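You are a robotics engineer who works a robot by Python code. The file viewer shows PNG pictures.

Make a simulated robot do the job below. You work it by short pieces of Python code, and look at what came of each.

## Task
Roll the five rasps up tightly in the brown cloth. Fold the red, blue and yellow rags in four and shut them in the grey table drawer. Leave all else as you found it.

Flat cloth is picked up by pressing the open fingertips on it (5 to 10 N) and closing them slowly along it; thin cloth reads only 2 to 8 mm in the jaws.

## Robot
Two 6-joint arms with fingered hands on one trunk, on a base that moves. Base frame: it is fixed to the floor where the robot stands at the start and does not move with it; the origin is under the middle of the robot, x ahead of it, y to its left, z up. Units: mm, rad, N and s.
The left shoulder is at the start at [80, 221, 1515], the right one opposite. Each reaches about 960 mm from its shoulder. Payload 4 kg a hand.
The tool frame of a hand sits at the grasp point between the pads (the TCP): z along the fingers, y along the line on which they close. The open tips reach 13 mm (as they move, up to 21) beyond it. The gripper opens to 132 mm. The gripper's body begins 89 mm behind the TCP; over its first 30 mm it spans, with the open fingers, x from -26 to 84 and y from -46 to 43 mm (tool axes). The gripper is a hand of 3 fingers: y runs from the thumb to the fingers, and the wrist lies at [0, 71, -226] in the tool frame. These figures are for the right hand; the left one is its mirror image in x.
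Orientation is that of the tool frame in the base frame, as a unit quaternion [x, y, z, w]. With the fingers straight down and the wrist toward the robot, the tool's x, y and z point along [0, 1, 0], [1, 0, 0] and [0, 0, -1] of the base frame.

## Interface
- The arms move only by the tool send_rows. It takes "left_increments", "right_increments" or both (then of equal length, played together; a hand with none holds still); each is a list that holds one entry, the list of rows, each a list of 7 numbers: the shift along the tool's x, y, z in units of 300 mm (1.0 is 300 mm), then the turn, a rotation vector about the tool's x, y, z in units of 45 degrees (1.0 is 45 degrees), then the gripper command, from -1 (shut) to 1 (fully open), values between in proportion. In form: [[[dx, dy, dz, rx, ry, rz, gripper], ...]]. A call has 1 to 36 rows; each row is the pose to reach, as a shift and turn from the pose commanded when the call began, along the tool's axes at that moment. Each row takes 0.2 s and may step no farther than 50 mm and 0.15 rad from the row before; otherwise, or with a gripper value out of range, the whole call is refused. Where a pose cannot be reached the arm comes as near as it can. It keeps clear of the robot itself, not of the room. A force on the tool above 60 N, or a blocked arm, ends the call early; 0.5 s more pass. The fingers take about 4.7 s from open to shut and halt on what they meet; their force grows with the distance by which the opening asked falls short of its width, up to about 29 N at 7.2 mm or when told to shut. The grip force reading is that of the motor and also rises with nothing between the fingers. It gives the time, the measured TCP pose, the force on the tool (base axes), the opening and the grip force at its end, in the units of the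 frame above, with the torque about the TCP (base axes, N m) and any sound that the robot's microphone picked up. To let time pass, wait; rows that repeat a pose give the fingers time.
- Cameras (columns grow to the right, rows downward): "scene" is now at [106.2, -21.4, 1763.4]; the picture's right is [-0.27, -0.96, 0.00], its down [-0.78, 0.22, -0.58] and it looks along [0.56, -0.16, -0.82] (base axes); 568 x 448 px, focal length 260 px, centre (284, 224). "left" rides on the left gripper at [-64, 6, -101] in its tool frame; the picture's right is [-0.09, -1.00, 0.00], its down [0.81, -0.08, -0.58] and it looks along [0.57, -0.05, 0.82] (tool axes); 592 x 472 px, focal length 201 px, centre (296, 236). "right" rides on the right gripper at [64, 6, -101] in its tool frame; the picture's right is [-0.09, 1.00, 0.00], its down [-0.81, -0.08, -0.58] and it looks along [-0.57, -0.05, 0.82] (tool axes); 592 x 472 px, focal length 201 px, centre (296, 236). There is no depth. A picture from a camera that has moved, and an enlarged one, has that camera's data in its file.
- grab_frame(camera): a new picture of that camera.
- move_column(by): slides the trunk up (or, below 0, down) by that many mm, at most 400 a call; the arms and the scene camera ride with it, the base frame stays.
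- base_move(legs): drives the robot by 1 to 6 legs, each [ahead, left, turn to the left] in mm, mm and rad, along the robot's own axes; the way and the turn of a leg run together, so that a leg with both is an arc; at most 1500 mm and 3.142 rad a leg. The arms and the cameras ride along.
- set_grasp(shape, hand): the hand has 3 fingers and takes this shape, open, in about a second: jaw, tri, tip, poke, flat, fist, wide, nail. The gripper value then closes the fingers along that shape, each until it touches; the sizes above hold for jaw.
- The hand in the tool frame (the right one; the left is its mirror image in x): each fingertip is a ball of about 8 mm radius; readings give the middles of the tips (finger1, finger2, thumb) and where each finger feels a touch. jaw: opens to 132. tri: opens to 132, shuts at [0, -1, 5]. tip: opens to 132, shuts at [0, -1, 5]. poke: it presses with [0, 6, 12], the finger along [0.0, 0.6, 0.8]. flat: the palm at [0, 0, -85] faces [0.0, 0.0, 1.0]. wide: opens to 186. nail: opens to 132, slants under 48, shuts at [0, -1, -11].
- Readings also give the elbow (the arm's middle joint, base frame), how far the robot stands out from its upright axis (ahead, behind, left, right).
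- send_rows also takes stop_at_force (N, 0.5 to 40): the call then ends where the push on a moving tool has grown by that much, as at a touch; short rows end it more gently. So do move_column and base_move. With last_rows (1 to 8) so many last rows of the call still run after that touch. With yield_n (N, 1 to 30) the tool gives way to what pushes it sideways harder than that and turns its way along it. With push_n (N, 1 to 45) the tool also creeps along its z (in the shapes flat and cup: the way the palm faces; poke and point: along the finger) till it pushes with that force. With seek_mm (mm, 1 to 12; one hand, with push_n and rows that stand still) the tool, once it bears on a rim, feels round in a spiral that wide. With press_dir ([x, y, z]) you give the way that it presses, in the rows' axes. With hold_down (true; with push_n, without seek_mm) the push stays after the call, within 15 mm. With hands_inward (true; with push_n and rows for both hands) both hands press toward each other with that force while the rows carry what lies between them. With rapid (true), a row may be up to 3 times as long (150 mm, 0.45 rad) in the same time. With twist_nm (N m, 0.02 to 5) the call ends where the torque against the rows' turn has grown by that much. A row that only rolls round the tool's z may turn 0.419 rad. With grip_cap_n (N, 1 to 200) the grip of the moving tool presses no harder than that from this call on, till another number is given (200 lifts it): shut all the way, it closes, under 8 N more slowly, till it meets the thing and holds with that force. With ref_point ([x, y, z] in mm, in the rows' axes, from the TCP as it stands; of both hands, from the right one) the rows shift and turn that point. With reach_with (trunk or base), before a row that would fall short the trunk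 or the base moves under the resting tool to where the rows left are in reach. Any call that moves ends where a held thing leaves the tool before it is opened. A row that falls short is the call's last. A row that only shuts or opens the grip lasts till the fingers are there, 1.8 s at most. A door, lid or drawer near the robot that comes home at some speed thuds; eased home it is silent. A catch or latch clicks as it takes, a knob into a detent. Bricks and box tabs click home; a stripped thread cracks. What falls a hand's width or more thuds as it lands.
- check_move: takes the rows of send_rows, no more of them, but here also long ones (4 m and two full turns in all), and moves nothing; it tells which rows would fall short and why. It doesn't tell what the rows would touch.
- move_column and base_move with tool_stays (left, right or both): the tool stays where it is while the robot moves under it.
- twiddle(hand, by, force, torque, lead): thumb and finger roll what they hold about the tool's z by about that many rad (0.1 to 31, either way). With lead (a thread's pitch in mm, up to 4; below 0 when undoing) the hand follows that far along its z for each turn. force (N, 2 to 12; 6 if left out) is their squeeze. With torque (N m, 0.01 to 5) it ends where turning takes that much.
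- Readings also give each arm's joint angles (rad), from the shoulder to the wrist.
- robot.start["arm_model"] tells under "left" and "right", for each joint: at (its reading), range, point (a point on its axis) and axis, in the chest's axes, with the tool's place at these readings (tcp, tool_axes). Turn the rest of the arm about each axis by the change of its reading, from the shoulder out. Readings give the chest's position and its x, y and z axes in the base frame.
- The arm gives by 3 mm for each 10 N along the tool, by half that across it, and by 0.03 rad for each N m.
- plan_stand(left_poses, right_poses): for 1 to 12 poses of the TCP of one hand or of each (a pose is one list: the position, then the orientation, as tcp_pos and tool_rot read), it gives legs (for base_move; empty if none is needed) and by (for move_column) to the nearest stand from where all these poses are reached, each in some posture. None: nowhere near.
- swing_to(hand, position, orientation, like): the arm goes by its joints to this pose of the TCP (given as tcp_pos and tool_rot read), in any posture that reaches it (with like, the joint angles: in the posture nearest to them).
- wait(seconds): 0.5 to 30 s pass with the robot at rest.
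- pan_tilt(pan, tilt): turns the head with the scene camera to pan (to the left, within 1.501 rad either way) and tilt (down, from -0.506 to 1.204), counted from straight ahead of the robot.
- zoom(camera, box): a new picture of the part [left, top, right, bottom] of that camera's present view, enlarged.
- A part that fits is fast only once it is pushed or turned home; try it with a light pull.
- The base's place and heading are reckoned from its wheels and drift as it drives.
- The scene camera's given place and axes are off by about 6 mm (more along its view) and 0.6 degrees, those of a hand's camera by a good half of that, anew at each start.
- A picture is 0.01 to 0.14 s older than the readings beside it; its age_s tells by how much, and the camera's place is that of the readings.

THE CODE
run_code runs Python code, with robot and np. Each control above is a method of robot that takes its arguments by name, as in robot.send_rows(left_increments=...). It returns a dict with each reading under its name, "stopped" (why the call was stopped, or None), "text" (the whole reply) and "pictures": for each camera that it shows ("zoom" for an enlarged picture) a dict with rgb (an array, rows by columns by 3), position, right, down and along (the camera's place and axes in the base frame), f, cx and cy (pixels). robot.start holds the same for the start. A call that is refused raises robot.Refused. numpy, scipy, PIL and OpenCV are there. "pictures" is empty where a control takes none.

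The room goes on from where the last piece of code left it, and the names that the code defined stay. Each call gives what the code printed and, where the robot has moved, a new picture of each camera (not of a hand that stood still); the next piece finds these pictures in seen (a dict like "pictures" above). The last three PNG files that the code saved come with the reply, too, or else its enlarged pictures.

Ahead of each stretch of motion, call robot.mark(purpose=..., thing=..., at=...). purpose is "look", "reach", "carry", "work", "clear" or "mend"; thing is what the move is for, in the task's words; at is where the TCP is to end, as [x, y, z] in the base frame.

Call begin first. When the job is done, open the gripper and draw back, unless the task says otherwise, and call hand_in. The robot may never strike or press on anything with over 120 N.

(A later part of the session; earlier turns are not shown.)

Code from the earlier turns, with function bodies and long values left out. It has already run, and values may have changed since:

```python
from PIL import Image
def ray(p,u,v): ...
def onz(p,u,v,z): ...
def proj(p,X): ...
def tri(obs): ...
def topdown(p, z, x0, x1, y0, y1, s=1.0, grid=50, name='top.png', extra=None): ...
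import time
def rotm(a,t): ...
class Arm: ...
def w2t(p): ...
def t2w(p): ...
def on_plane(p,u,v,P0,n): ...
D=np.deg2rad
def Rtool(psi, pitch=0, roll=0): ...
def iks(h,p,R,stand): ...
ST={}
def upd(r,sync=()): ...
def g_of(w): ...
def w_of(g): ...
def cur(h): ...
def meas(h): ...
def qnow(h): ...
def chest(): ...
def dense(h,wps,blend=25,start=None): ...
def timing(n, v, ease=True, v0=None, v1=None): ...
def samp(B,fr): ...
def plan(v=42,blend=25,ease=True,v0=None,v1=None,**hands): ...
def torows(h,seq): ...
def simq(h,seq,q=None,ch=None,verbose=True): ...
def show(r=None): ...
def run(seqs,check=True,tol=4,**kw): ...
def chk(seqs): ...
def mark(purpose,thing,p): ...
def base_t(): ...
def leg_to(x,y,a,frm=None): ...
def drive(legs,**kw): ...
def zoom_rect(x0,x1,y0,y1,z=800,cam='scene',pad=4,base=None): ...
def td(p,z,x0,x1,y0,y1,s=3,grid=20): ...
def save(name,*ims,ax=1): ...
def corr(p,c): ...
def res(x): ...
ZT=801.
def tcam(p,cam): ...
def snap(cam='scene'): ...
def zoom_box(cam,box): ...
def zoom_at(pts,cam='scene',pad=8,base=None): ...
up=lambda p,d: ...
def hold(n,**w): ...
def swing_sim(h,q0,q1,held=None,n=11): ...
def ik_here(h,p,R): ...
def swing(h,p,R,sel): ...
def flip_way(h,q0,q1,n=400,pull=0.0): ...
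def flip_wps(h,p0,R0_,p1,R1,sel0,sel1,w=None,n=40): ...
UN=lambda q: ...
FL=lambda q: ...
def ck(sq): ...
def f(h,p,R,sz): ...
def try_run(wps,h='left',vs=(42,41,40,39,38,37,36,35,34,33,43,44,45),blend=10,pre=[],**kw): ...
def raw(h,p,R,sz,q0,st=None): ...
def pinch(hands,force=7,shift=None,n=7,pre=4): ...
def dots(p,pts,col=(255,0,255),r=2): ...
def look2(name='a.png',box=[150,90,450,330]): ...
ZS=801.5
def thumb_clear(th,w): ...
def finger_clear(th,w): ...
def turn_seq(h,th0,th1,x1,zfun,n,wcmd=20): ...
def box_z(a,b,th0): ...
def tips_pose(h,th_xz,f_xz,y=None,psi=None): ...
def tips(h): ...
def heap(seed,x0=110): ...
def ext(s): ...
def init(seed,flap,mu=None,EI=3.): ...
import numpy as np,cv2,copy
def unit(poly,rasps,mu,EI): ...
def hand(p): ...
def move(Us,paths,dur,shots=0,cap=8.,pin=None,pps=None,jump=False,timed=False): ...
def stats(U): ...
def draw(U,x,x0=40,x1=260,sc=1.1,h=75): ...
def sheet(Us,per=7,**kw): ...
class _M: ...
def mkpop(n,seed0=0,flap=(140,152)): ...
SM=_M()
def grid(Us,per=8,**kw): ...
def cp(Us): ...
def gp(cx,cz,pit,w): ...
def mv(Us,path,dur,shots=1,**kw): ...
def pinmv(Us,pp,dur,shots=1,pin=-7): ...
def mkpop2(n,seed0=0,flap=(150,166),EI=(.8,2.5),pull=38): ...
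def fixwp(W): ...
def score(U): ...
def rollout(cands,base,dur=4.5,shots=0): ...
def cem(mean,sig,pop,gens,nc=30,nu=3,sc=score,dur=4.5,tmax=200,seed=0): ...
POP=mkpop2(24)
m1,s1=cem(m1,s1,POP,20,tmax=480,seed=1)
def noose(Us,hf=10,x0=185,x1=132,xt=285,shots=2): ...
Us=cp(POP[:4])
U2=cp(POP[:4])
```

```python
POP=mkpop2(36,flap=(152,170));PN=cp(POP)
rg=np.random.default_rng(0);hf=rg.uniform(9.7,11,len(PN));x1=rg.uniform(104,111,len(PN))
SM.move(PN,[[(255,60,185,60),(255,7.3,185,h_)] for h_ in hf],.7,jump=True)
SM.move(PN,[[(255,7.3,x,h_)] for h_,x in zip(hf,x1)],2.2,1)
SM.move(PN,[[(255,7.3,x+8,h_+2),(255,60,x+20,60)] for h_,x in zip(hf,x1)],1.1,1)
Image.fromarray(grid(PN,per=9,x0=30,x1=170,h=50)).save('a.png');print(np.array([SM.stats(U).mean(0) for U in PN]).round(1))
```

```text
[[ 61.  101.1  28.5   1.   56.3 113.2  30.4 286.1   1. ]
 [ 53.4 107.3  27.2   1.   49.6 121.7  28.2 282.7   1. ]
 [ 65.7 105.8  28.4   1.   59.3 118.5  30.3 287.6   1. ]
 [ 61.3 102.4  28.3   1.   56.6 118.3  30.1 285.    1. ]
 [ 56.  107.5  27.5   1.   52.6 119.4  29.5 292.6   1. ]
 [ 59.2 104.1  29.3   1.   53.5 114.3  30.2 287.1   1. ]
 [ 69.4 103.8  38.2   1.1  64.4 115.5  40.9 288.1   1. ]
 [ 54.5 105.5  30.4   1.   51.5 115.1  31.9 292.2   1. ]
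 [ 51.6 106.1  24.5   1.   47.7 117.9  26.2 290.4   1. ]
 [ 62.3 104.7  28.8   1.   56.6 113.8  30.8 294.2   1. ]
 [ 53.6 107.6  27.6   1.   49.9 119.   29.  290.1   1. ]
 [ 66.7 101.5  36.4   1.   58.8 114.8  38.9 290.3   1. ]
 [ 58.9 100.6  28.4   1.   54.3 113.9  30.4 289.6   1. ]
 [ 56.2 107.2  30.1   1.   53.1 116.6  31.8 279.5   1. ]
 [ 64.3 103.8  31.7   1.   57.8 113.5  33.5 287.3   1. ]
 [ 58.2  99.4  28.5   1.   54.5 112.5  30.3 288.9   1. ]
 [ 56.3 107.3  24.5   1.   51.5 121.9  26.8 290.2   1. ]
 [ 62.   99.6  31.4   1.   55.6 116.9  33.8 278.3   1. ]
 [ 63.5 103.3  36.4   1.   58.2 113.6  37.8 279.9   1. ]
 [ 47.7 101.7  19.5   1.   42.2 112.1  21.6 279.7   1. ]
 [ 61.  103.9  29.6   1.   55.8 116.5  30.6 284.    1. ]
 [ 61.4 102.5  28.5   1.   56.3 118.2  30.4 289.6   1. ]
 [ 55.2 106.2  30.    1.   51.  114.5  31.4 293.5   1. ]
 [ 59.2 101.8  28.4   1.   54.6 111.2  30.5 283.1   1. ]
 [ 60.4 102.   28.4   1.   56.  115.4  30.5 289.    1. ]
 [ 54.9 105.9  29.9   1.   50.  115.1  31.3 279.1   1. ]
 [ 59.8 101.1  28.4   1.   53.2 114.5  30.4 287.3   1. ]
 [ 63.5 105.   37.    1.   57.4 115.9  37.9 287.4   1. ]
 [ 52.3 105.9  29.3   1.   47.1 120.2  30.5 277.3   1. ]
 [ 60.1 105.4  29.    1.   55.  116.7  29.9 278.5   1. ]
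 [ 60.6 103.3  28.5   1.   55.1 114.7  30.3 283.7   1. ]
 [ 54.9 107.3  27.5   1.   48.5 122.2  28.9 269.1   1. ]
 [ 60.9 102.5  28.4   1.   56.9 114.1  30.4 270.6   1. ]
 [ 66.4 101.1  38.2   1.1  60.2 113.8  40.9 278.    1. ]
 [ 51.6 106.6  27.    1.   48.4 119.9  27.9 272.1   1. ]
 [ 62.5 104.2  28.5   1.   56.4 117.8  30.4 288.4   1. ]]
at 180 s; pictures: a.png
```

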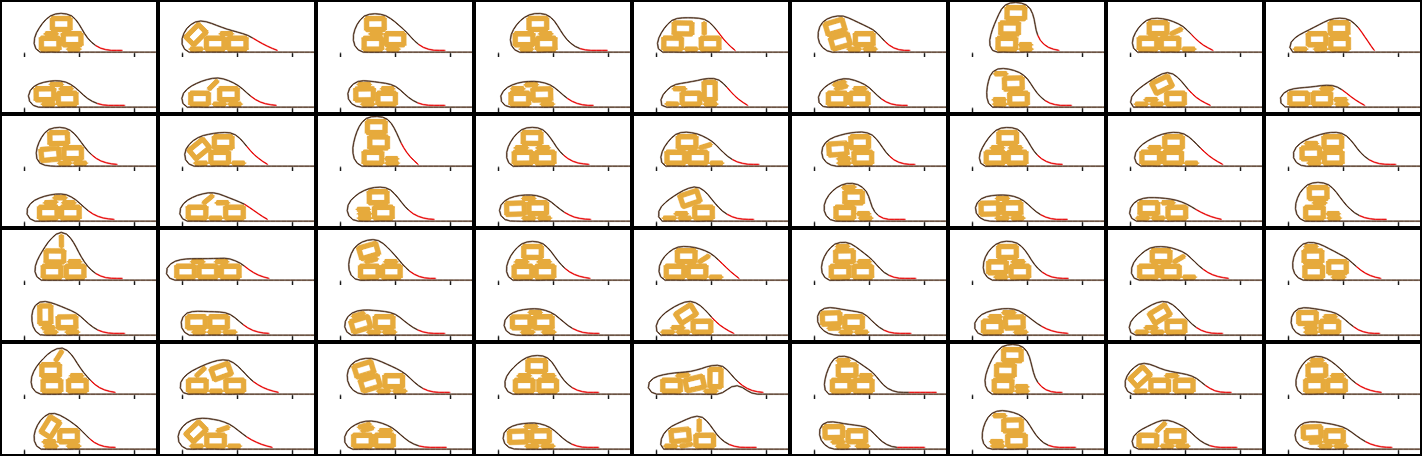

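```python
def perim(U,k):
    q=U['z'][U['cl'][k]];h=q[q.imag>7]
    if len(h)<3:return 300
    P=np.r_[np.c_[h.real,h.imag],[[h.real.min()+3,0],[h.real.max()-3,0]]].astype(np.float32);return cv2.arcLength(cv2.convexHull(P),True)
def score2(U,wmax=1.45):
    sc=0
    for k,st in enumerate(SM.stats(U)):
        q=U['z'][U['cl'][k]];p=U['z'][(U['ty']==1)&(U['sec']==k)];c=p.mean();a=np.unwrap(np.angle(q-c));net=abs(a[-1]-a[0])/6.283
        up_=np.nonzero(q.imag>8)[0];fl_=q[:up_[0]+2] if len(up_) else q[:1]
        over=(st[1]-fl_.real.min())/40
        sc+=min(st[3],wmax)+.25*np.clip(over,-.6,.8)+.5*min(net,wmax)-.007*max(0,perim(U,k)-140)-1.0*max(0,.98-st[8])
    return sc/2-.004*max(0,U['fmax']-20)
print(np.mean([perim(U,0) for U in PN]),np.mean([perim(U,1) for U in PN]),np.mean([score2(U) for U in PN]))
m2=np.array([[78,20,-20,80],[80,16,-22,42],[88,18,-5,36],[106,24,20,32],[135,25,32,42],[150,24,24,40],[178,28,15,45]],float);s2=np.tile([6,4,11,7.],(7,1))
m2,s2=cem(m2,s2,PN,40,tmax=900,seed=2,sc=score2,nc=28,nu=4,dur=4.);print(m2.round(),s2.round(1))
Us=rollout([m2],PN[:8],shots=7,dur=4.)
Image.fromarray(SM.sheet(Us,per=9,x0=35,x1=195,h=58,sc=1.0)).save('a.png');print(np.array([np.r_[SM.stats(U).mean(0),perim(U,0),perim(U,1)] for U in Us]).round(2))
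```

```text
161.42844099468655 147.64665634102292 1.408789822076644
0 mean 1.62 best [1.62 1.6  1.59] avg 1.45 37
1 mean 1.88 best [1.88 1.62 1.62] avg 1.43 76
2 mean 1.69 best [1.69 1.54 1.53] avg 1.4 113
3 mean 1.6 best [1.6  1.58 1.47] avg 1.33 153
4 mean 1.58 best [1.58 1.52 1.5 ] avg 1.35 190
5 mean 1.63 best [1.69 1.63 1.62] avg 1.46 231
6 mean 1.53 best [1.59 1.55 1.55] avg 1.4 275
7 mean 1.65 best [1.68 1.67 1.66] avg 1.5 318
8 mean 1.78 best [1.83 1.8  1.78] avg 1.64 360
9 mean 1.59 best [1.67 1.65 1.65] avg 1.45 398
10 mean 1.6 best [1.75 1.71 1.68] avg 1.52 442
11 mean 1.8 best [1.89 1.81 1.8 ] avg 1.66 485
12 mean 1.81 best [1.81 1.81 1.72] avg 1.56 525
13 mean 1.53 best [1.79 1.74 1.73] avg 1.52 564
14 mean 1.66 best [1.74 1.72 1.67] avg 1.49 606
15 mean 1.83 best [1.92 1.91 1.84] avg 1.7 649
16 mean 1.87 best [1.87 1.84 1.78] avg 1.62 688
17 mean 1.8 best [1.8  1.8  1.79] avg 1.63 729
18 mean 1.45 best [1.58 1.56 1.56] avg 1.43 767
19 mean 1.92 best [1.96 1.92 1.91] avg 1.73 810
20 mean 1.87 best [1.87 1.75 1.72] avg 1.61 856
21 mean 1.68 best [1.83 1.77 1.77] avg 1.65 905
[[ 82.  22. -22.  84.]
 [ 72.  25. -50.  34.]
 [ 86.  16.  -5.  39.]
 [113.  32.  30.  25.]
 [137.  28.  38.  26.]
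 [149.  23.  23.  32.]
 [193.  23.   2.  34.]] [[5.9 1.8 7.  5.5]
 [4.8 1.9 6.6 4.4]
 [3.6 2.5 5.4 3.8]
 [4.8 2.5 6.4 4.4]
 [3.7 2.1 6.2 4.9]
 [2.9 2.5 5.5 5.4]
 [5.5 2.5 4.6 6. ]]
[[115.15 179.53  23.11   1.32 113.   182.61  24.33 290.36   1.01 165.03 162.21]
 [105.65 156.85  27.35   1.1   98.66 159.11  28.84 292.42   1.   167.44 146.62]
 [116.28 173.43  24.95   1.31 114.07 175.04  25.83 287.61   1.04 169.29 140.1 ]
 [124.2  176.11  31.12   1.34 119.5  182.27  32.53 289.68   1.09 189.3  137.87]
 [126.42 184.53  26.94   1.29 122.82 192.41  27.84 299.38   1.02 189.76 146.01]
 [128.46 174.63  31.07   1.45 125.85 176.7   32.1  295.24   1.31 155.22 136.17]
 [107.08 164.2   30.78   1.29 103.91 166.83  31.9  288.19   1.01 174.44 150.14]
 [119.27 177.32  26.34   1.26 112.46 181.81  27.29 303.5    1.   184.28 155.62]]
at 180 s; pictures: a.png
```

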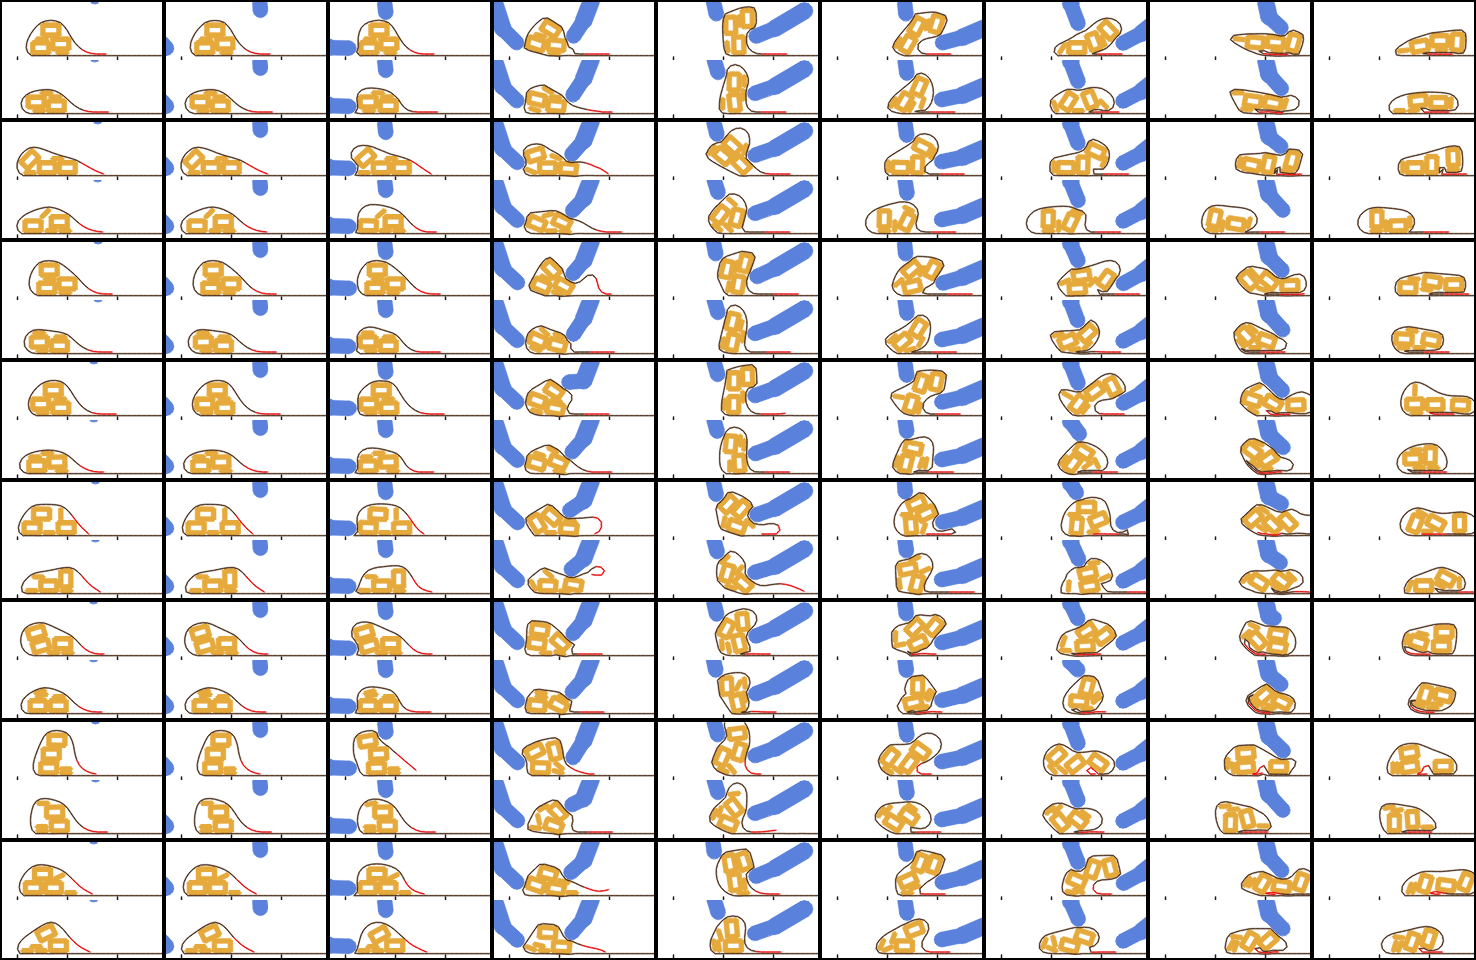

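```python
ZB=ZS+8   # tip centre on the cloth
def np_(h,xt,xf,dz,lift=0): 
    return tips_pose(h,(xt,ZB+lift),(xf,ZB+dz+lift),y={'left':42,'right':-118}[h],psi={'left':186,'right':180}[h])
X0={'left':180,'right':189};XT=256
mark('mend','brown cloth',np_('left',XT,180,4.5)[0])
sq=plan(v=22,blend=12,**{h:[np_(h,XT-10,X0[h]-5,4.5,42),np_(h,XT,X0[h],4.5,3)] for h in X0})
t=ck(sq);print(t);assert 'every row' in t
r=run(sq);show(r);print(tips('left'),tips('right'))
sq={h:[np_(h,XT,X0[h],4.5,1)]*6+[np_(h,XT,X0[h]+(132-X0[h])*k/12,4.5+1.*k/12,1) for k in range(1,13)] for h in X0}
for h in sq:sq[h]+=[sq[h][-1]]
r=run(sq,push_n=7);show(r);print(tips('left'),tips('right'))
a,b=look2('b.png',[60,20,530,400])
L=snap('left');R=snap('right')
save('c.png',td(L,ZT+8,40,310,-60,130,s=2.5),td(R,ZT+8,40,310,-230,-40,s=2.5))
```

```text
every row is in reach
  left: rows 8 err 0.0 margins [1.69 1.24 0.57 2.61 0.61 0.06] maxdq 0.08 elbowz 953 qend [-0.11  0.27  1.64 -0.14 -1.28 -2.93]
  right: rows 8 err 0.0 margins [1.3  1.37 0.77 2.45 0.63 0.31] maxdq 0.10 elbowz 966 qend [-0.46  0.43  1.4  -0.28 -1.26 -2.67]
left: p [217.4  42.3 819.2] z [-0.06 -0.01 -1.  ] psi -173.9 w 58.7 gf 0.1 F [ 0.1 -0.7  0.3] dcmd [-0.4  0.3 -0.2]
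right: p [ 222.6 -118.2  818.8] z [-0.07 -0.   -1.  ] psi -179.9 w 50.9 gf 0.0 F [0.9 0.3 0.3] dcmd [ 0.3 -0.2 -0.6]
t 182.6 stopped None
   | left joints allow a turn about the tool's z of: [0.0, -1.571]
   | right joints allow a turn about the tool's z of: [1.571, -0.175]
   | stops so far: 1
[[179.   50.4 816.8]
 [181.5  26.4 815.7]
 [255.8  46.4 813.4]] [[ 189.7 -130.4  816.1]
 [ 189.3 -106.3  815.8]
 [ 256.2 -118.5  812.6]]
  left: rows 19 err 0.0 margins [1.75 1.35 0.83 2.72 0.72 0.07] maxdq 0.02 elbowz 962 qend [-0.12  0.19  1.73 -0.14 -1.29 -2.93]
  right: rows 19 err 0.0 margins [1.37 1.49 1.04 2.56 0.72 0.33] maxdq 0.01 elbowz 983 qend [-0.49  0.34  1.53 -0.31 -1.29 -2.65]
left: p [195.8  42.4 815.3] z [-0.03 -0.   -1.  ] psi -174.2 w 102.8 gf 5.6 F [ 1.8 -0.3  8.2] dcmd [0. 0. 0.]
right: p [ 196.5 -117.6  815.3] z [-0.03  0.   -1.  ] psi -179.7 w 103.1 gf 6.1 F [2.1 0.2 8.3] dcmd [0. 0. 0.]
t 187.1 stopped None
   | left joints allow a turn about the tool's z of: [0.0, -1.571]
   | right joints allow a turn about the tool's z of: [1.396, -0.175]
   | stops so far: 1
[[138.   48.  811. ]
 [143.8  25.4 811.6]
 [255.9  48.5 808.5]] [[ 141.3 -129.8  811.3]
 [ 143.5 -106.1  811. ]
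 [ 255.6 -116.5  808.3]]
at 187 s; pictures: scene, right, left, b.png, c.png
```

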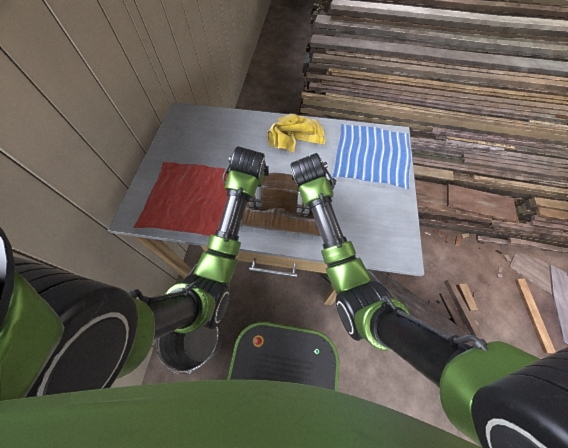

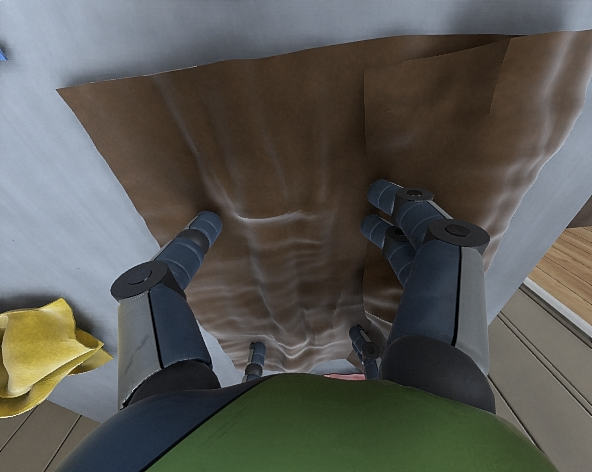

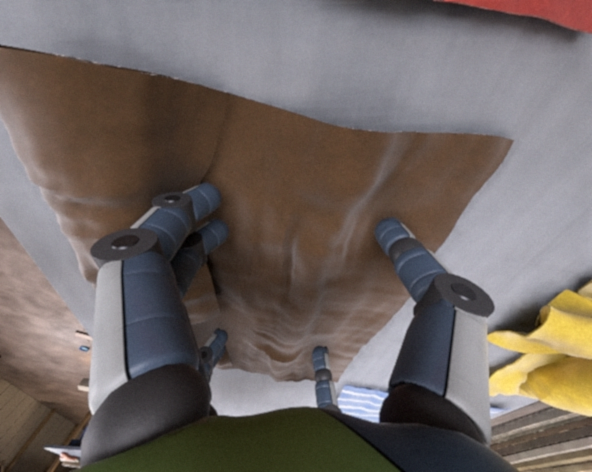

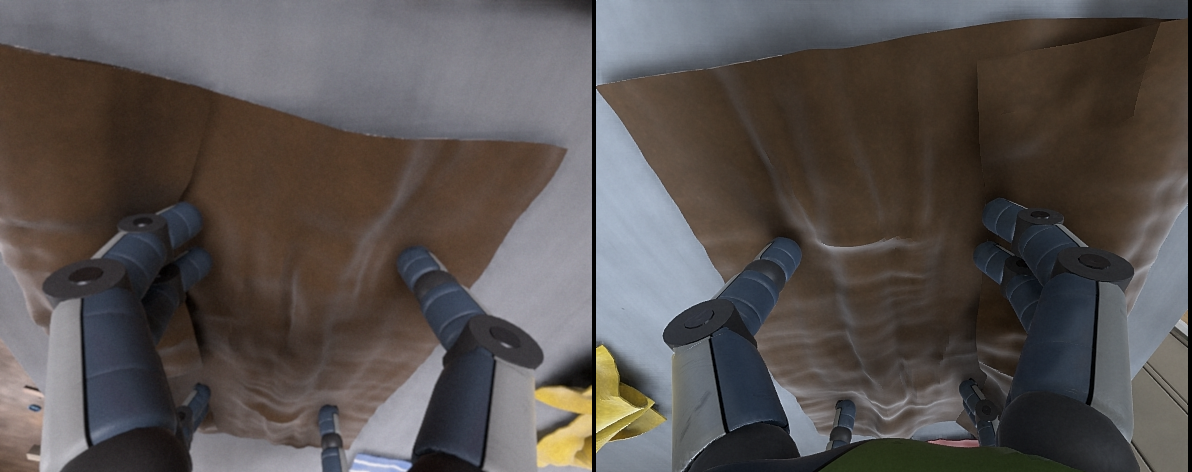

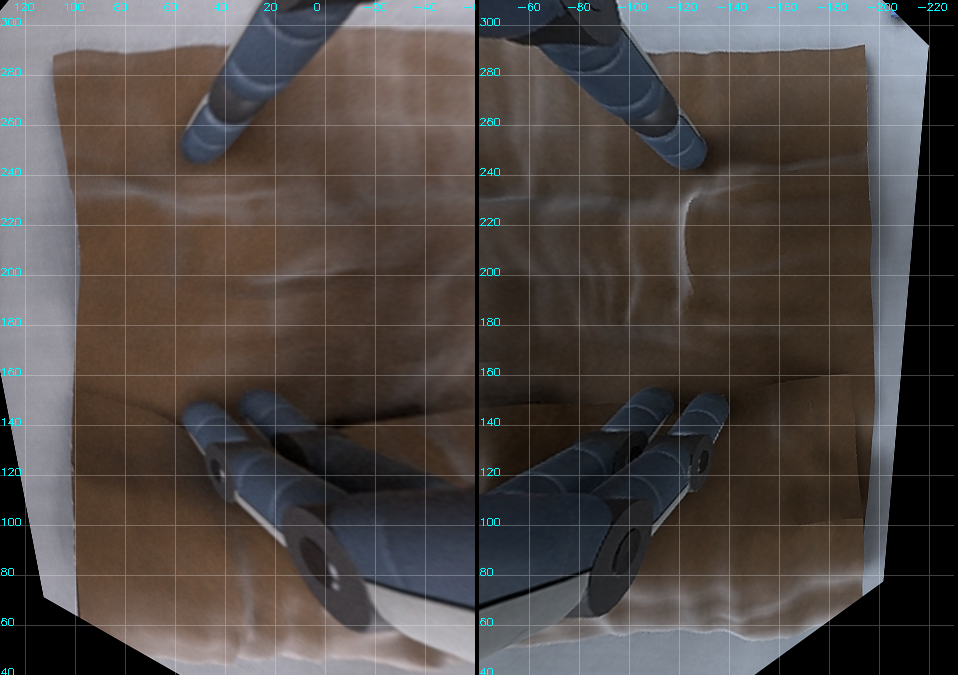

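```python
S=snap();G=zoom_rect(30,310,-230,130,base=S)
save('a.png',td(G,ZT+12,30,310,-230,130,s=2.5,grid=20));save('b.png',G['rgb'])
print(ST['left_fingertips'],ST['right_fingertips'],ST['left_ft_torque'],ST['right_ft_torque'])
```

```text
[[-11.4, 56.8, 5.7], [11.7, 53.3, 5.1], [0.1, -60.6, 5.3]] [[11.9, 55.1, 5.5], [-11.8, 52.8, 5.9], [-0.8, -59.3, 5.3]] [0.01, -0.55, -0.02] [-0.05, -0.46, 0.02]
at 187 s; pictures: a.png, b.png
```

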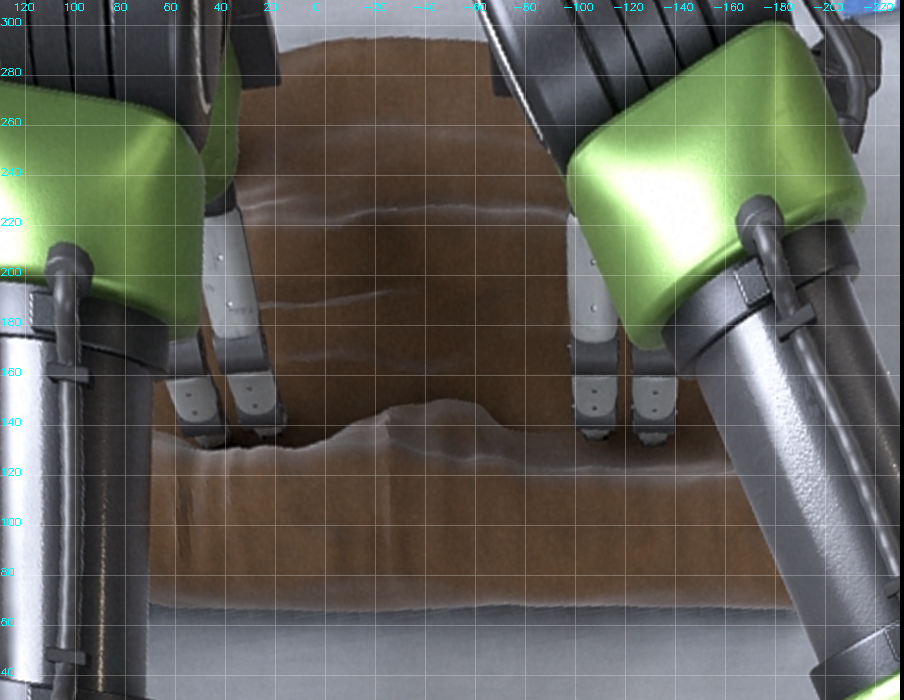

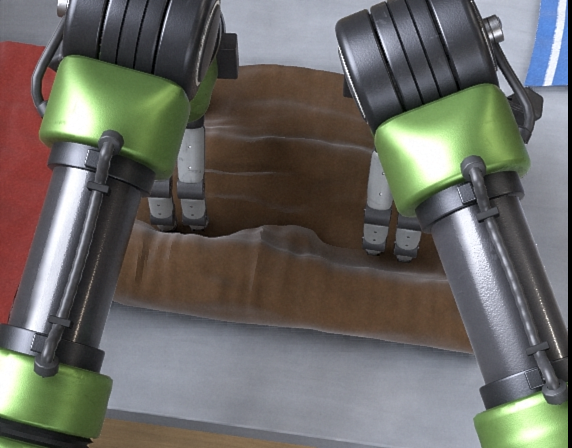

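```python
def cont(h,dx,dpit,w):
    p,R,_=cur(h);return (p+[dx,0,0],rotm([0,1,0],D(dpit))@R,w)
sq={h:[cont(h,-2.25*k,.05*k,107+4.5*k) for k in range(1,5)] for h in X0}
for h in sq:sq[h]+=[sq[h][-1]]*2
mark('mend','brown cloth',sq['left'][-1][0])
r=run(sq,push_n=8);show(r);print(tips('left'),tips('right'))
a,b=look2('b.png',[0,20,530,400])
S=snap();G=zoom_rect(30,310,-230,130,base=S)
save('a.png',td(G,ZT+12,30,310,-230,130,s=2.5,grid=20))
```

```text
left: rows 6 err 0.0 margins [1.75 1.32 0.81 2.72 0.74 0.07] maxdq 0.01 elbowz 960 qend [-0.12  0.17  1.76 -0.14 -1.27 -2.93]
  right: rows 6 err 0.0 margins [1.37 1.47 1.02 2.55 0.73 0.36] maxdq 0.01 elbowz 980 qend [-0.5   0.32  1.55 -0.31 -1.27 -2.64]
left: p [186.8  41.9 816.1] z [-0.02 -0.   -1.  ] psi -174.0 w 124.9 gf 5.6 F [ 1.9 -0.1  9.1] dcmd [0. 0. 0.]
right: p [ 187.3 -117.8  815.8] z [-0.02  0.   -1.  ] psi -179.8 w 125.6 gf 7.7 F [1.8 0.1 8.9] dcmd [0. 0. 0.]
t 189.3 stopped None
   | left_mean force: [-0.76, -0.86, 7.92]
   | left_touch: [-, -, [-0.8, -67.5, 14.5]]
   | right_mean force: [1.67, 0.28, 7.28]
   | right_touch: [-, -, [-0.3, -66.8, 15.3]]
   | left joints allow a turn about the tool's z of: [0.0, -1.571]
   | right joints allow a turn about the tool's z of: [1.396, -0.175]
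   | stops so far: 1
[[122.9  47.6 809.4]
 [126.5  23.9 809.5]
 [254.5  48.4 808.5]] [[ 124.7 -130.4  809. ]
 [ 124.7 -105.9  808.8]
 [ 254.3 -117.   809. ]]
at 190 s; pictures: scene, right, left, b.png, a.png
```

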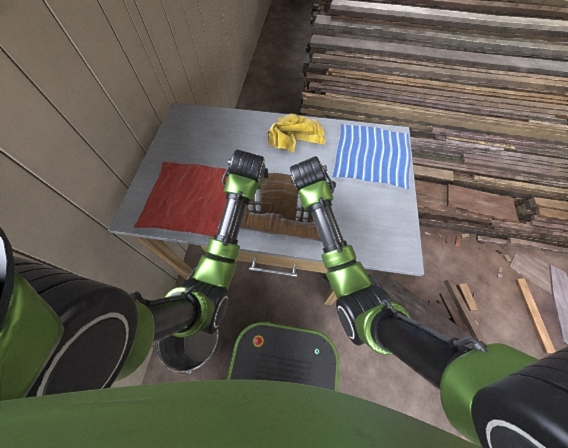

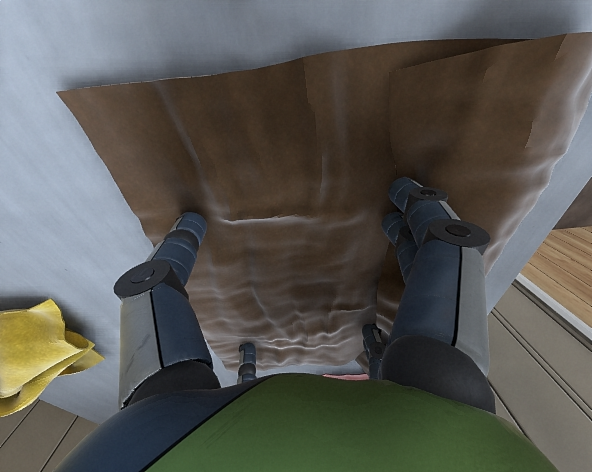

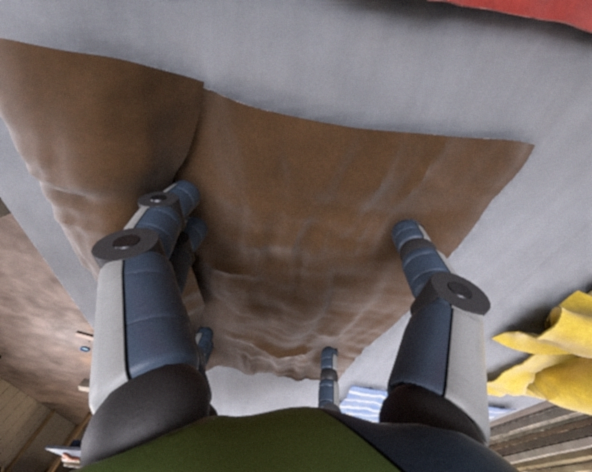

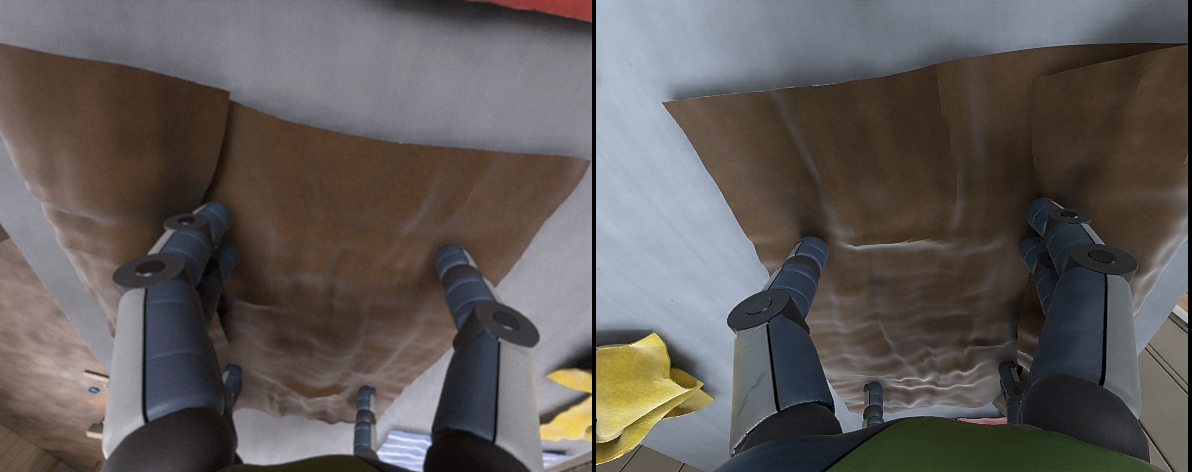

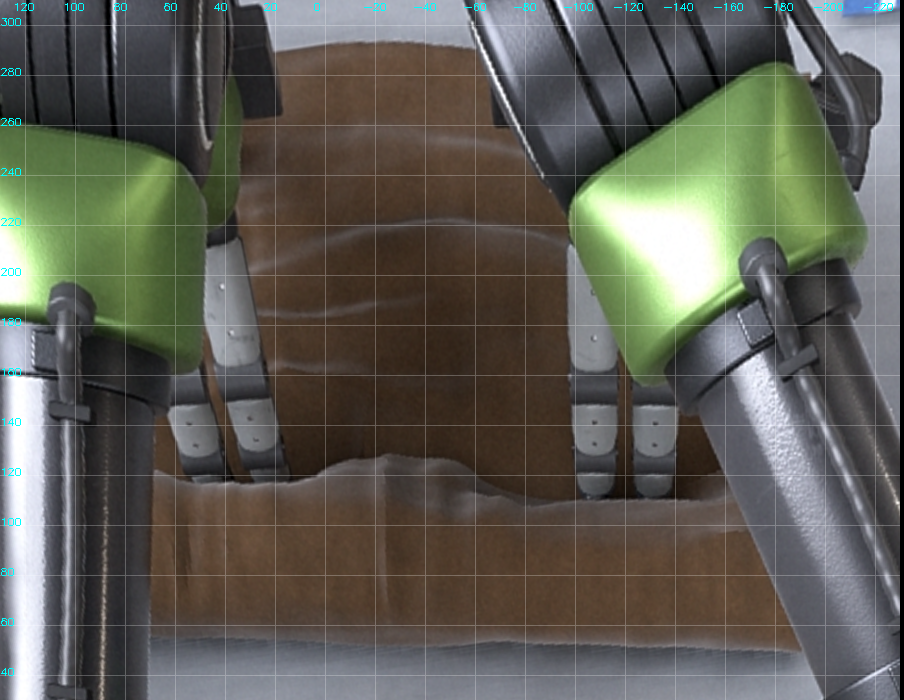

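```python
import inspect
print(cur('left'),cur('right'))
print(tips('left'),tips('right'))
```

```text
Rot ?
ray (p, u, v)
onz (p, u, v, z)
proj (p, X)
tri (obs)
topdown (p, z, x0, x1, y0, y1, s=1.0, grid=50, name='top.png', extra=None)
rotm (a, t)
Arm (h)
w2t (p)
t2w (p)
on_plane (p, u, v, P0, n)
Rtool (psi, pitch=0, roll=0)
iks (h, p, R, stand)
Slerp (times, rotations)
upd (r, sync=())
g_of (w)
w_of (g)
cur (h)
meas (h)
qnow (h)
chest ()
dense (h, wps, blend=25, start=None)
timing (n, v, ease=True, v0=None, v1=None)
samp (B, fr)
torows (h, seq)
simq (h, seq, q=None, ch=None, verbose=True)
show (r=None)
run (seqs, check=True, tol=4, **kw)
chk (seqs)
mark (purpose, thing, p)
tcam (p, cam)
base_t ()
leg_to (x, y, a, frm=None)
drive (legs, **kw)
snap (cam='scene')
zoom_at (pts, cam='scene', pad=8, base=None)
zoom_rect (x0, x1, y0, y1, z=800, cam='scene', pad=4, base=None)
td (p, z, x0, x1, y0, y1, s=3, grid=20)
save (name, *ims, ax=1)
least_squares (fun, x0, jac='2-point', bounds=(-inf, inf), method='trf', ftol=1e-08, xtol=1e-08, gtol=1e-08, x_scale=None, loss='linear', f_scale=1.0, diff_step=None, tr_solver=None, tr_options=None, jac_sparsity=None, max_nfev=None, verbose=0, args=(), kwargs=None, callback=None, workers=None)
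corr (p, c)
res (x)
zoom_box (cam, box)
up (p, d)
hold (n, **w)
swing_sim (h, q0, q1, held=None, n=11)
ik_here (h, p, R)
swing (h, p, R, sel)
flip_way (h, q0, q1, n=400, pull=0.0)
flip_wps (h, p0, R0_, p1, R1, sel0, sel1, w=None, n=40)
UN (q)
FL (q)
ck (sq)
f (h, p, R, sz)
try_run (wps, h='left', vs=(42, 41, 40, 39, 38, 37, 36, 35, 34, 33, 43, 44, 45), blend=10, pre=[], **kw)
raw (h, p, R, sz, q0, st=None)
pinch (hands, force=7, shift=None, n=7, pre=4)
dots (p, pts, col=(255, 0, 255), r=2)
look2 (name='a.png', box=[150, 90, 450, 330])
thumb_clear (th, w)
finger_clear (th, w)
turn_seq (h, th0, th1, x1, zfun, n, wcmd=20)
box_z (a, b, th0)
tips_pose (h, th_xz, f_xz, y=None, psi=None)
tips (h)
heap (seed, x0=110)
init (seed, flap, mu=None, EI=3.0)
ext (s)
Sim (poly, rasps, mu={'fc': 1.0, 'ct': 0.5, 'cc': 0.5, 'rc': 0.4, 'rr': 0.4}, EI=6.0, ds=5.0)
mkpop (n, seed0=0, flap=(140, 152))
grid (Us, per=8, **kw)
cp (Us)
gp (cx, cz, pit, w)
mv (Us, path, dur, shots=1, **kw)
pinmv (Us, pp, dur, shots=1, pin=-7)
mkpop2 (n, seed0=0, flap=(150, 166), EI=(0.8, 2.5), pull=38)
fixwp (W)
score (U)
rollout (cands, base, dur=4.5, shots=0)
cem (mean, sig, pop, gens, nc=30, nu=3, sc=<function score at 0x7fd1e1fdb1a0>, dur=4.5, tmax=200, seed=0)
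noose (Us, hf=10, x0=185, x1=132, xt=285, shots=2)
perim (U, k)
score2 (U, wmax=1.45)
np_ (h, xt, xf, dz, lift=0)
cont (h, dx, dpit, w)
(array([186.78,  41.88, 816.1 ]), array([[ 0.1 , -0.99, -0.02],
       [-0.99, -0.1 , -0.  ],
       [ 0.  ,  0.02, -1.  ]]), 125.0) (array([ 187.26, -117.78,  815.8 ]), array([[ 0.  , -1.  , -0.02],
       [-1.  , -0.  ,  0.  ],
       [-0.  ,  0.02, -1.  ]]), 125.0)
[[122.9  47.6 809.4]
 [126.5  23.9 809.5]
 [254.5  48.4 808.5]] [[ 124.7 -130.4  809. ]
 [ 124.7 -105.9  808.8]
 [ 254.3 -117.   809. ]]
at 190 s; pictures: none, as the robot has not moved
```

```python
from PIL import Image
ps=snap('scene'); pl=snap('left'); pr=snap('right')
Image.fromarray(ps['rgb']).resize((1136,896),Image.LANCZOS).save('s.png')
Image.fromarray(pl['rgb']).resize((1184,944),Image.LANCZOS).save('l.png')
Image.fromarray(pr['rgb']).resize((1184,944),Image.LANCZOS).save('r.png')
```

```text
at 190 s; pictures: s.png, l.png, r.png
```

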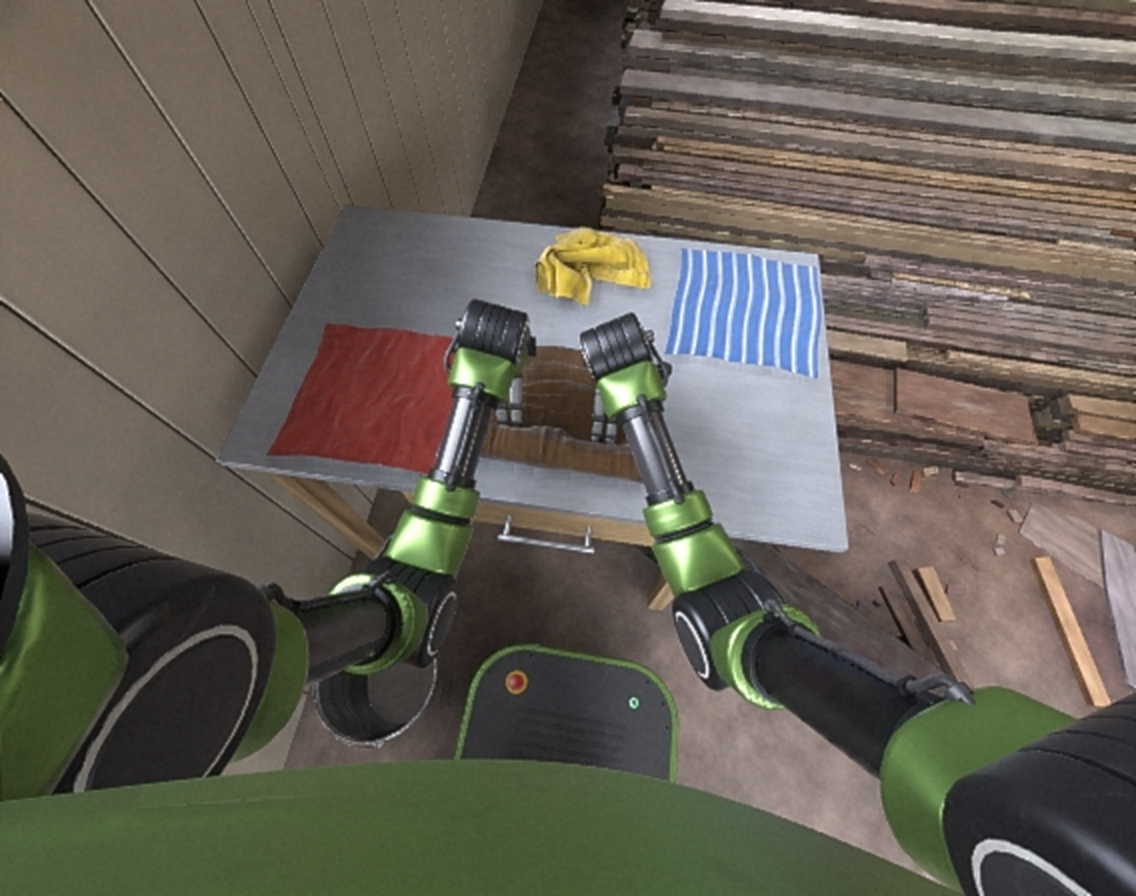

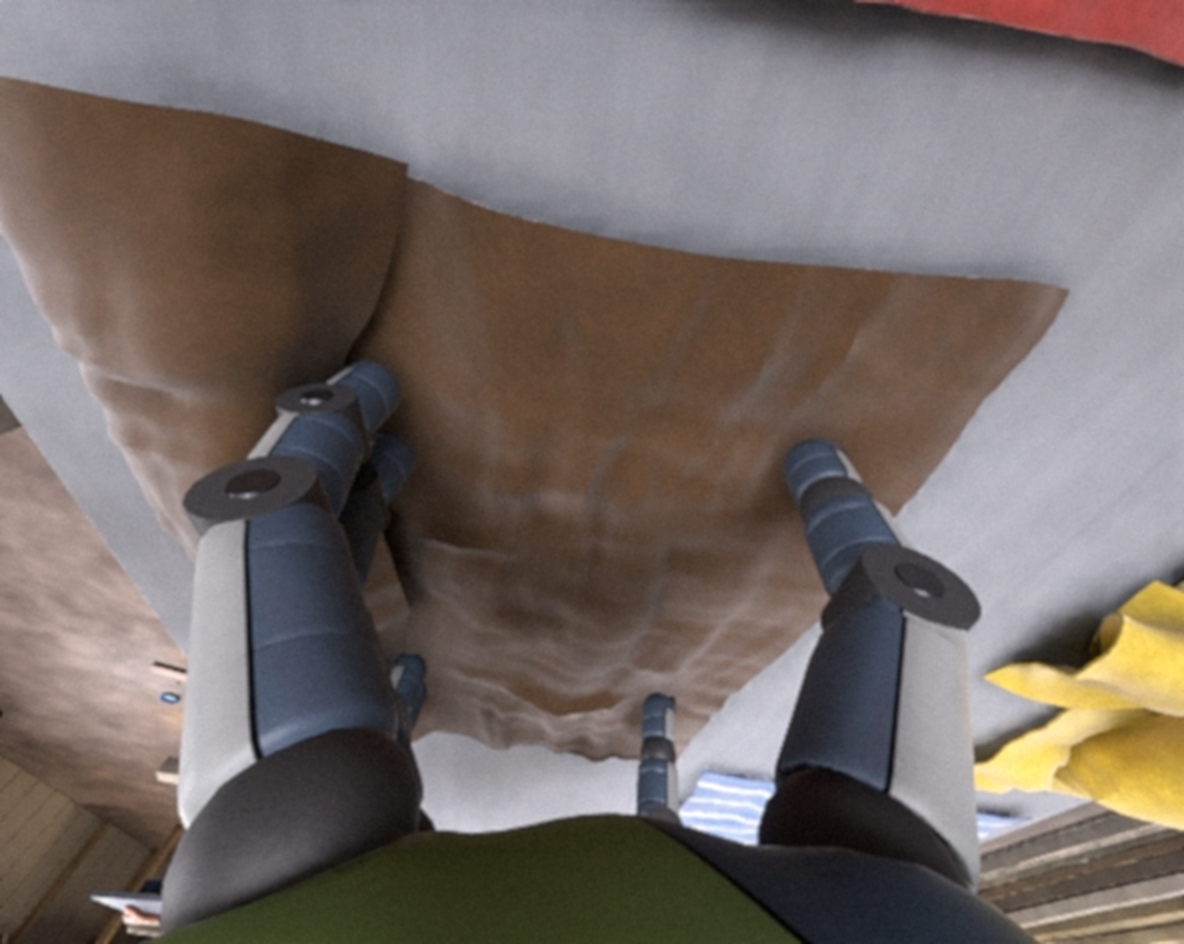

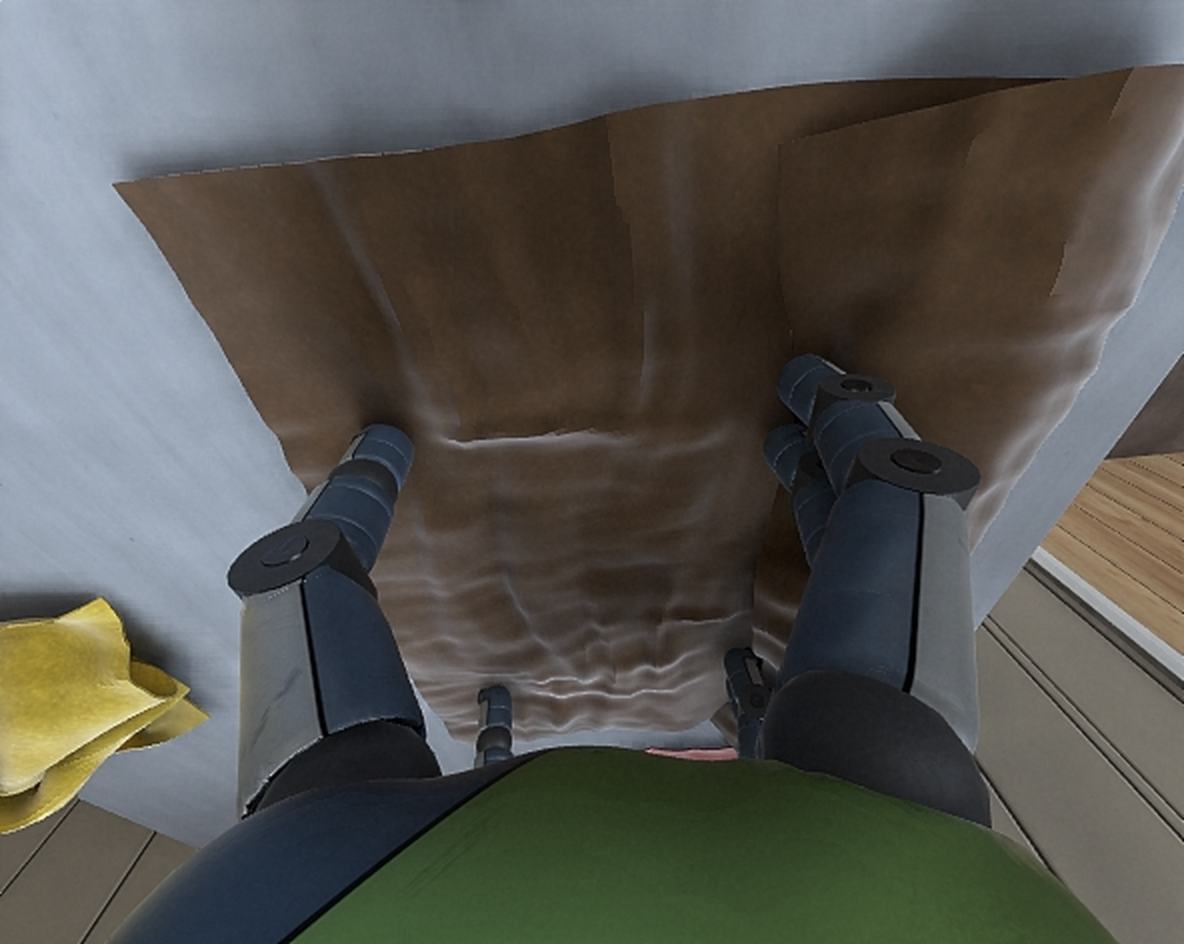

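```python
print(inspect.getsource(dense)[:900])
def TP(h,T,F,y=None,psi=None):
    return tips_pose(h,(T[0],ZS+T[1]),(F[0],ZS+F[1]),y=y,psi=psi)
W={}
for h in('left','right'):
    p,R,w=cur(h)
    W[h]=[(p+[5,0,7],R,w),(p+[8,0,50],R,w-4),TP(h,(140,66),(40,52))]
sq=plan(**W,v=36,blend=14,v0=8)
for h in sq: simq(h,sq[h])
print(ck(sq))
for s in sq['right']: print(np.round(s[0],1),round(s[2],1))
for h in ('left','right'):
    for T,F in [((124,35),(42,9)),((118,18),(62,13)),((135,21),(99,42)),((158,15),(124,42)),((176,13),(130,33)),((222,22),(171,30))]:
        p,R,w=TP(h,T,F);print(h,np.round(p),round(np.degrees(np.arcsin(-R[0,2])),1),round(w),[np.round(q,2).tolist() for q in ik_here(h,p,R)])
```

```text
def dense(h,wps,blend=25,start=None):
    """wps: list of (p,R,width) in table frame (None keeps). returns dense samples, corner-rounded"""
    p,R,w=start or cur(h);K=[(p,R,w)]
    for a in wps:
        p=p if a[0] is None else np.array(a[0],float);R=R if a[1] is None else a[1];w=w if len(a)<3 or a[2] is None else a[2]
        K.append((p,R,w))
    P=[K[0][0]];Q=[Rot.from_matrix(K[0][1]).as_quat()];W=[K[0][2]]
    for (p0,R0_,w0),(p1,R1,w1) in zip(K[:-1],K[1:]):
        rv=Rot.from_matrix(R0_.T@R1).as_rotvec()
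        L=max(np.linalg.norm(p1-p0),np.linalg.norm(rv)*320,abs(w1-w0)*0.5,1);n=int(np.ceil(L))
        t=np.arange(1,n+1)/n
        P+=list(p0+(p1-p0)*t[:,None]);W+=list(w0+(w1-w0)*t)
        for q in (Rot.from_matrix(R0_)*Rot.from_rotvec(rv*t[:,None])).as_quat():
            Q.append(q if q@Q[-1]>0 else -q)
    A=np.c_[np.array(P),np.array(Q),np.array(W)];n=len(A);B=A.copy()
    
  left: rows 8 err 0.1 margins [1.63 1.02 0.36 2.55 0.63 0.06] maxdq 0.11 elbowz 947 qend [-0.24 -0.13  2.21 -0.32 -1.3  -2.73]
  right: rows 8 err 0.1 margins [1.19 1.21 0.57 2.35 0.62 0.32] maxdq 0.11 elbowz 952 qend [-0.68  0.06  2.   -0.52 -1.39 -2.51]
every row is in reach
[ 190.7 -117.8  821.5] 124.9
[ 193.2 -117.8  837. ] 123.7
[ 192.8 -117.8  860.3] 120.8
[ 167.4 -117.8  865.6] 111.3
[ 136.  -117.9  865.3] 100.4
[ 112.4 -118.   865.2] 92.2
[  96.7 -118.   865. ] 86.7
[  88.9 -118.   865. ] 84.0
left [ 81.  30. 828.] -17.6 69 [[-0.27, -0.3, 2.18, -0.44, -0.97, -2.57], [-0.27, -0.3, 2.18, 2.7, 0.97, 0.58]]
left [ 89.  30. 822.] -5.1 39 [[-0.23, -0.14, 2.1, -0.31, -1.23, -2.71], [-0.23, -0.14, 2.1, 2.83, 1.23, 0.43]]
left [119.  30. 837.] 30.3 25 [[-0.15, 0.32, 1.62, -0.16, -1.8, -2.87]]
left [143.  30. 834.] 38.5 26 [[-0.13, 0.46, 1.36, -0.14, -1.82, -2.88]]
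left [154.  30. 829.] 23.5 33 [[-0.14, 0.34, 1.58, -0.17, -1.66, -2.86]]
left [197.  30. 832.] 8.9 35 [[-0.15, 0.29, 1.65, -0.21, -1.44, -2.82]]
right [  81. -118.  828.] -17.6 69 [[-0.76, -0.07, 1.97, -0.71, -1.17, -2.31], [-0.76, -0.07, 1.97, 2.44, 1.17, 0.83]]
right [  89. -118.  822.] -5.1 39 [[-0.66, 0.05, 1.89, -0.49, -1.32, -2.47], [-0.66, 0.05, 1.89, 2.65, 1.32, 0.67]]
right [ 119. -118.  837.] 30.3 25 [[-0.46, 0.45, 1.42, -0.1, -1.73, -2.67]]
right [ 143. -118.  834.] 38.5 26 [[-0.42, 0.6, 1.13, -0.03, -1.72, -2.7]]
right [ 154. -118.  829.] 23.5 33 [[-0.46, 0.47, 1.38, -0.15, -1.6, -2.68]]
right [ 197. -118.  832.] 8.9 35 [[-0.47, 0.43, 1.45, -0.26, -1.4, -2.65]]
at 190 s; pictures: scene
```

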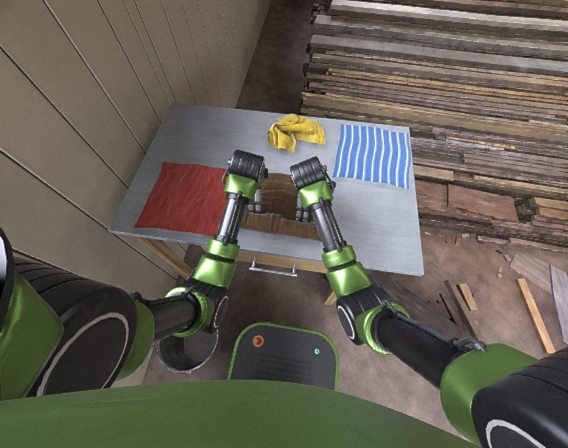

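```python
mark('reach','brown cloth with the rasps',W['right'][-1][0])
r=run(sq);show(r)
ps=snap('scene'); pl=snap('left'); pr=snap('right')
zs=zoom_rect(-10,320,-230,130,base=ps)
save('a.png',td(zs,ZS+20,0,310,-230,130,s=3))
save('b.png',np.array(Image.fromarray(pl['rgb']).resize((888,708),Image.LANCZOS)),np.array(Image.fromarray(pr['rgb']).resize((888,708),Image.LANCZOS)))
```

```text
left: rows 8 err 0.1 margins [1.63 1.02 0.36 2.55 0.63 0.06] maxdq 0.11 elbowz 947 qend [-0.24 -0.13  2.21 -0.32 -1.3  -2.73]
  right: rows 8 err 0.1 margins [1.19 1.21 0.57 2.35 0.62 0.32] maxdq 0.11 elbowz 952 qend [-0.68  0.06  2.   -0.52 -1.39 -2.51]
left: p [ 87.6  30.6 862.6] z [ 0.12  0.   -0.99] psi -167.9 w 82.1 gf 0.0 F [-0.2  0.3  0.4] dcmd [-1.3  0.6 -2.4]
right: p [  87.6 -118.   862.1] z [ 0.12 -0.   -0.99] psi 178.0 w 84.4 gf 0.0 F [0.4 0.2 0.5] dcmd [-1.3 -0.  -2.9]
t 192.4 stopped None
   | left joints allow a turn about the tool's z of: [0.175, -1.222]
   | right joints allow a turn about the tool's z of: [0.698, -0.349]
   | stops so far: 1
at 192 s; pictures: scene, right, left, a.png, b.png
```

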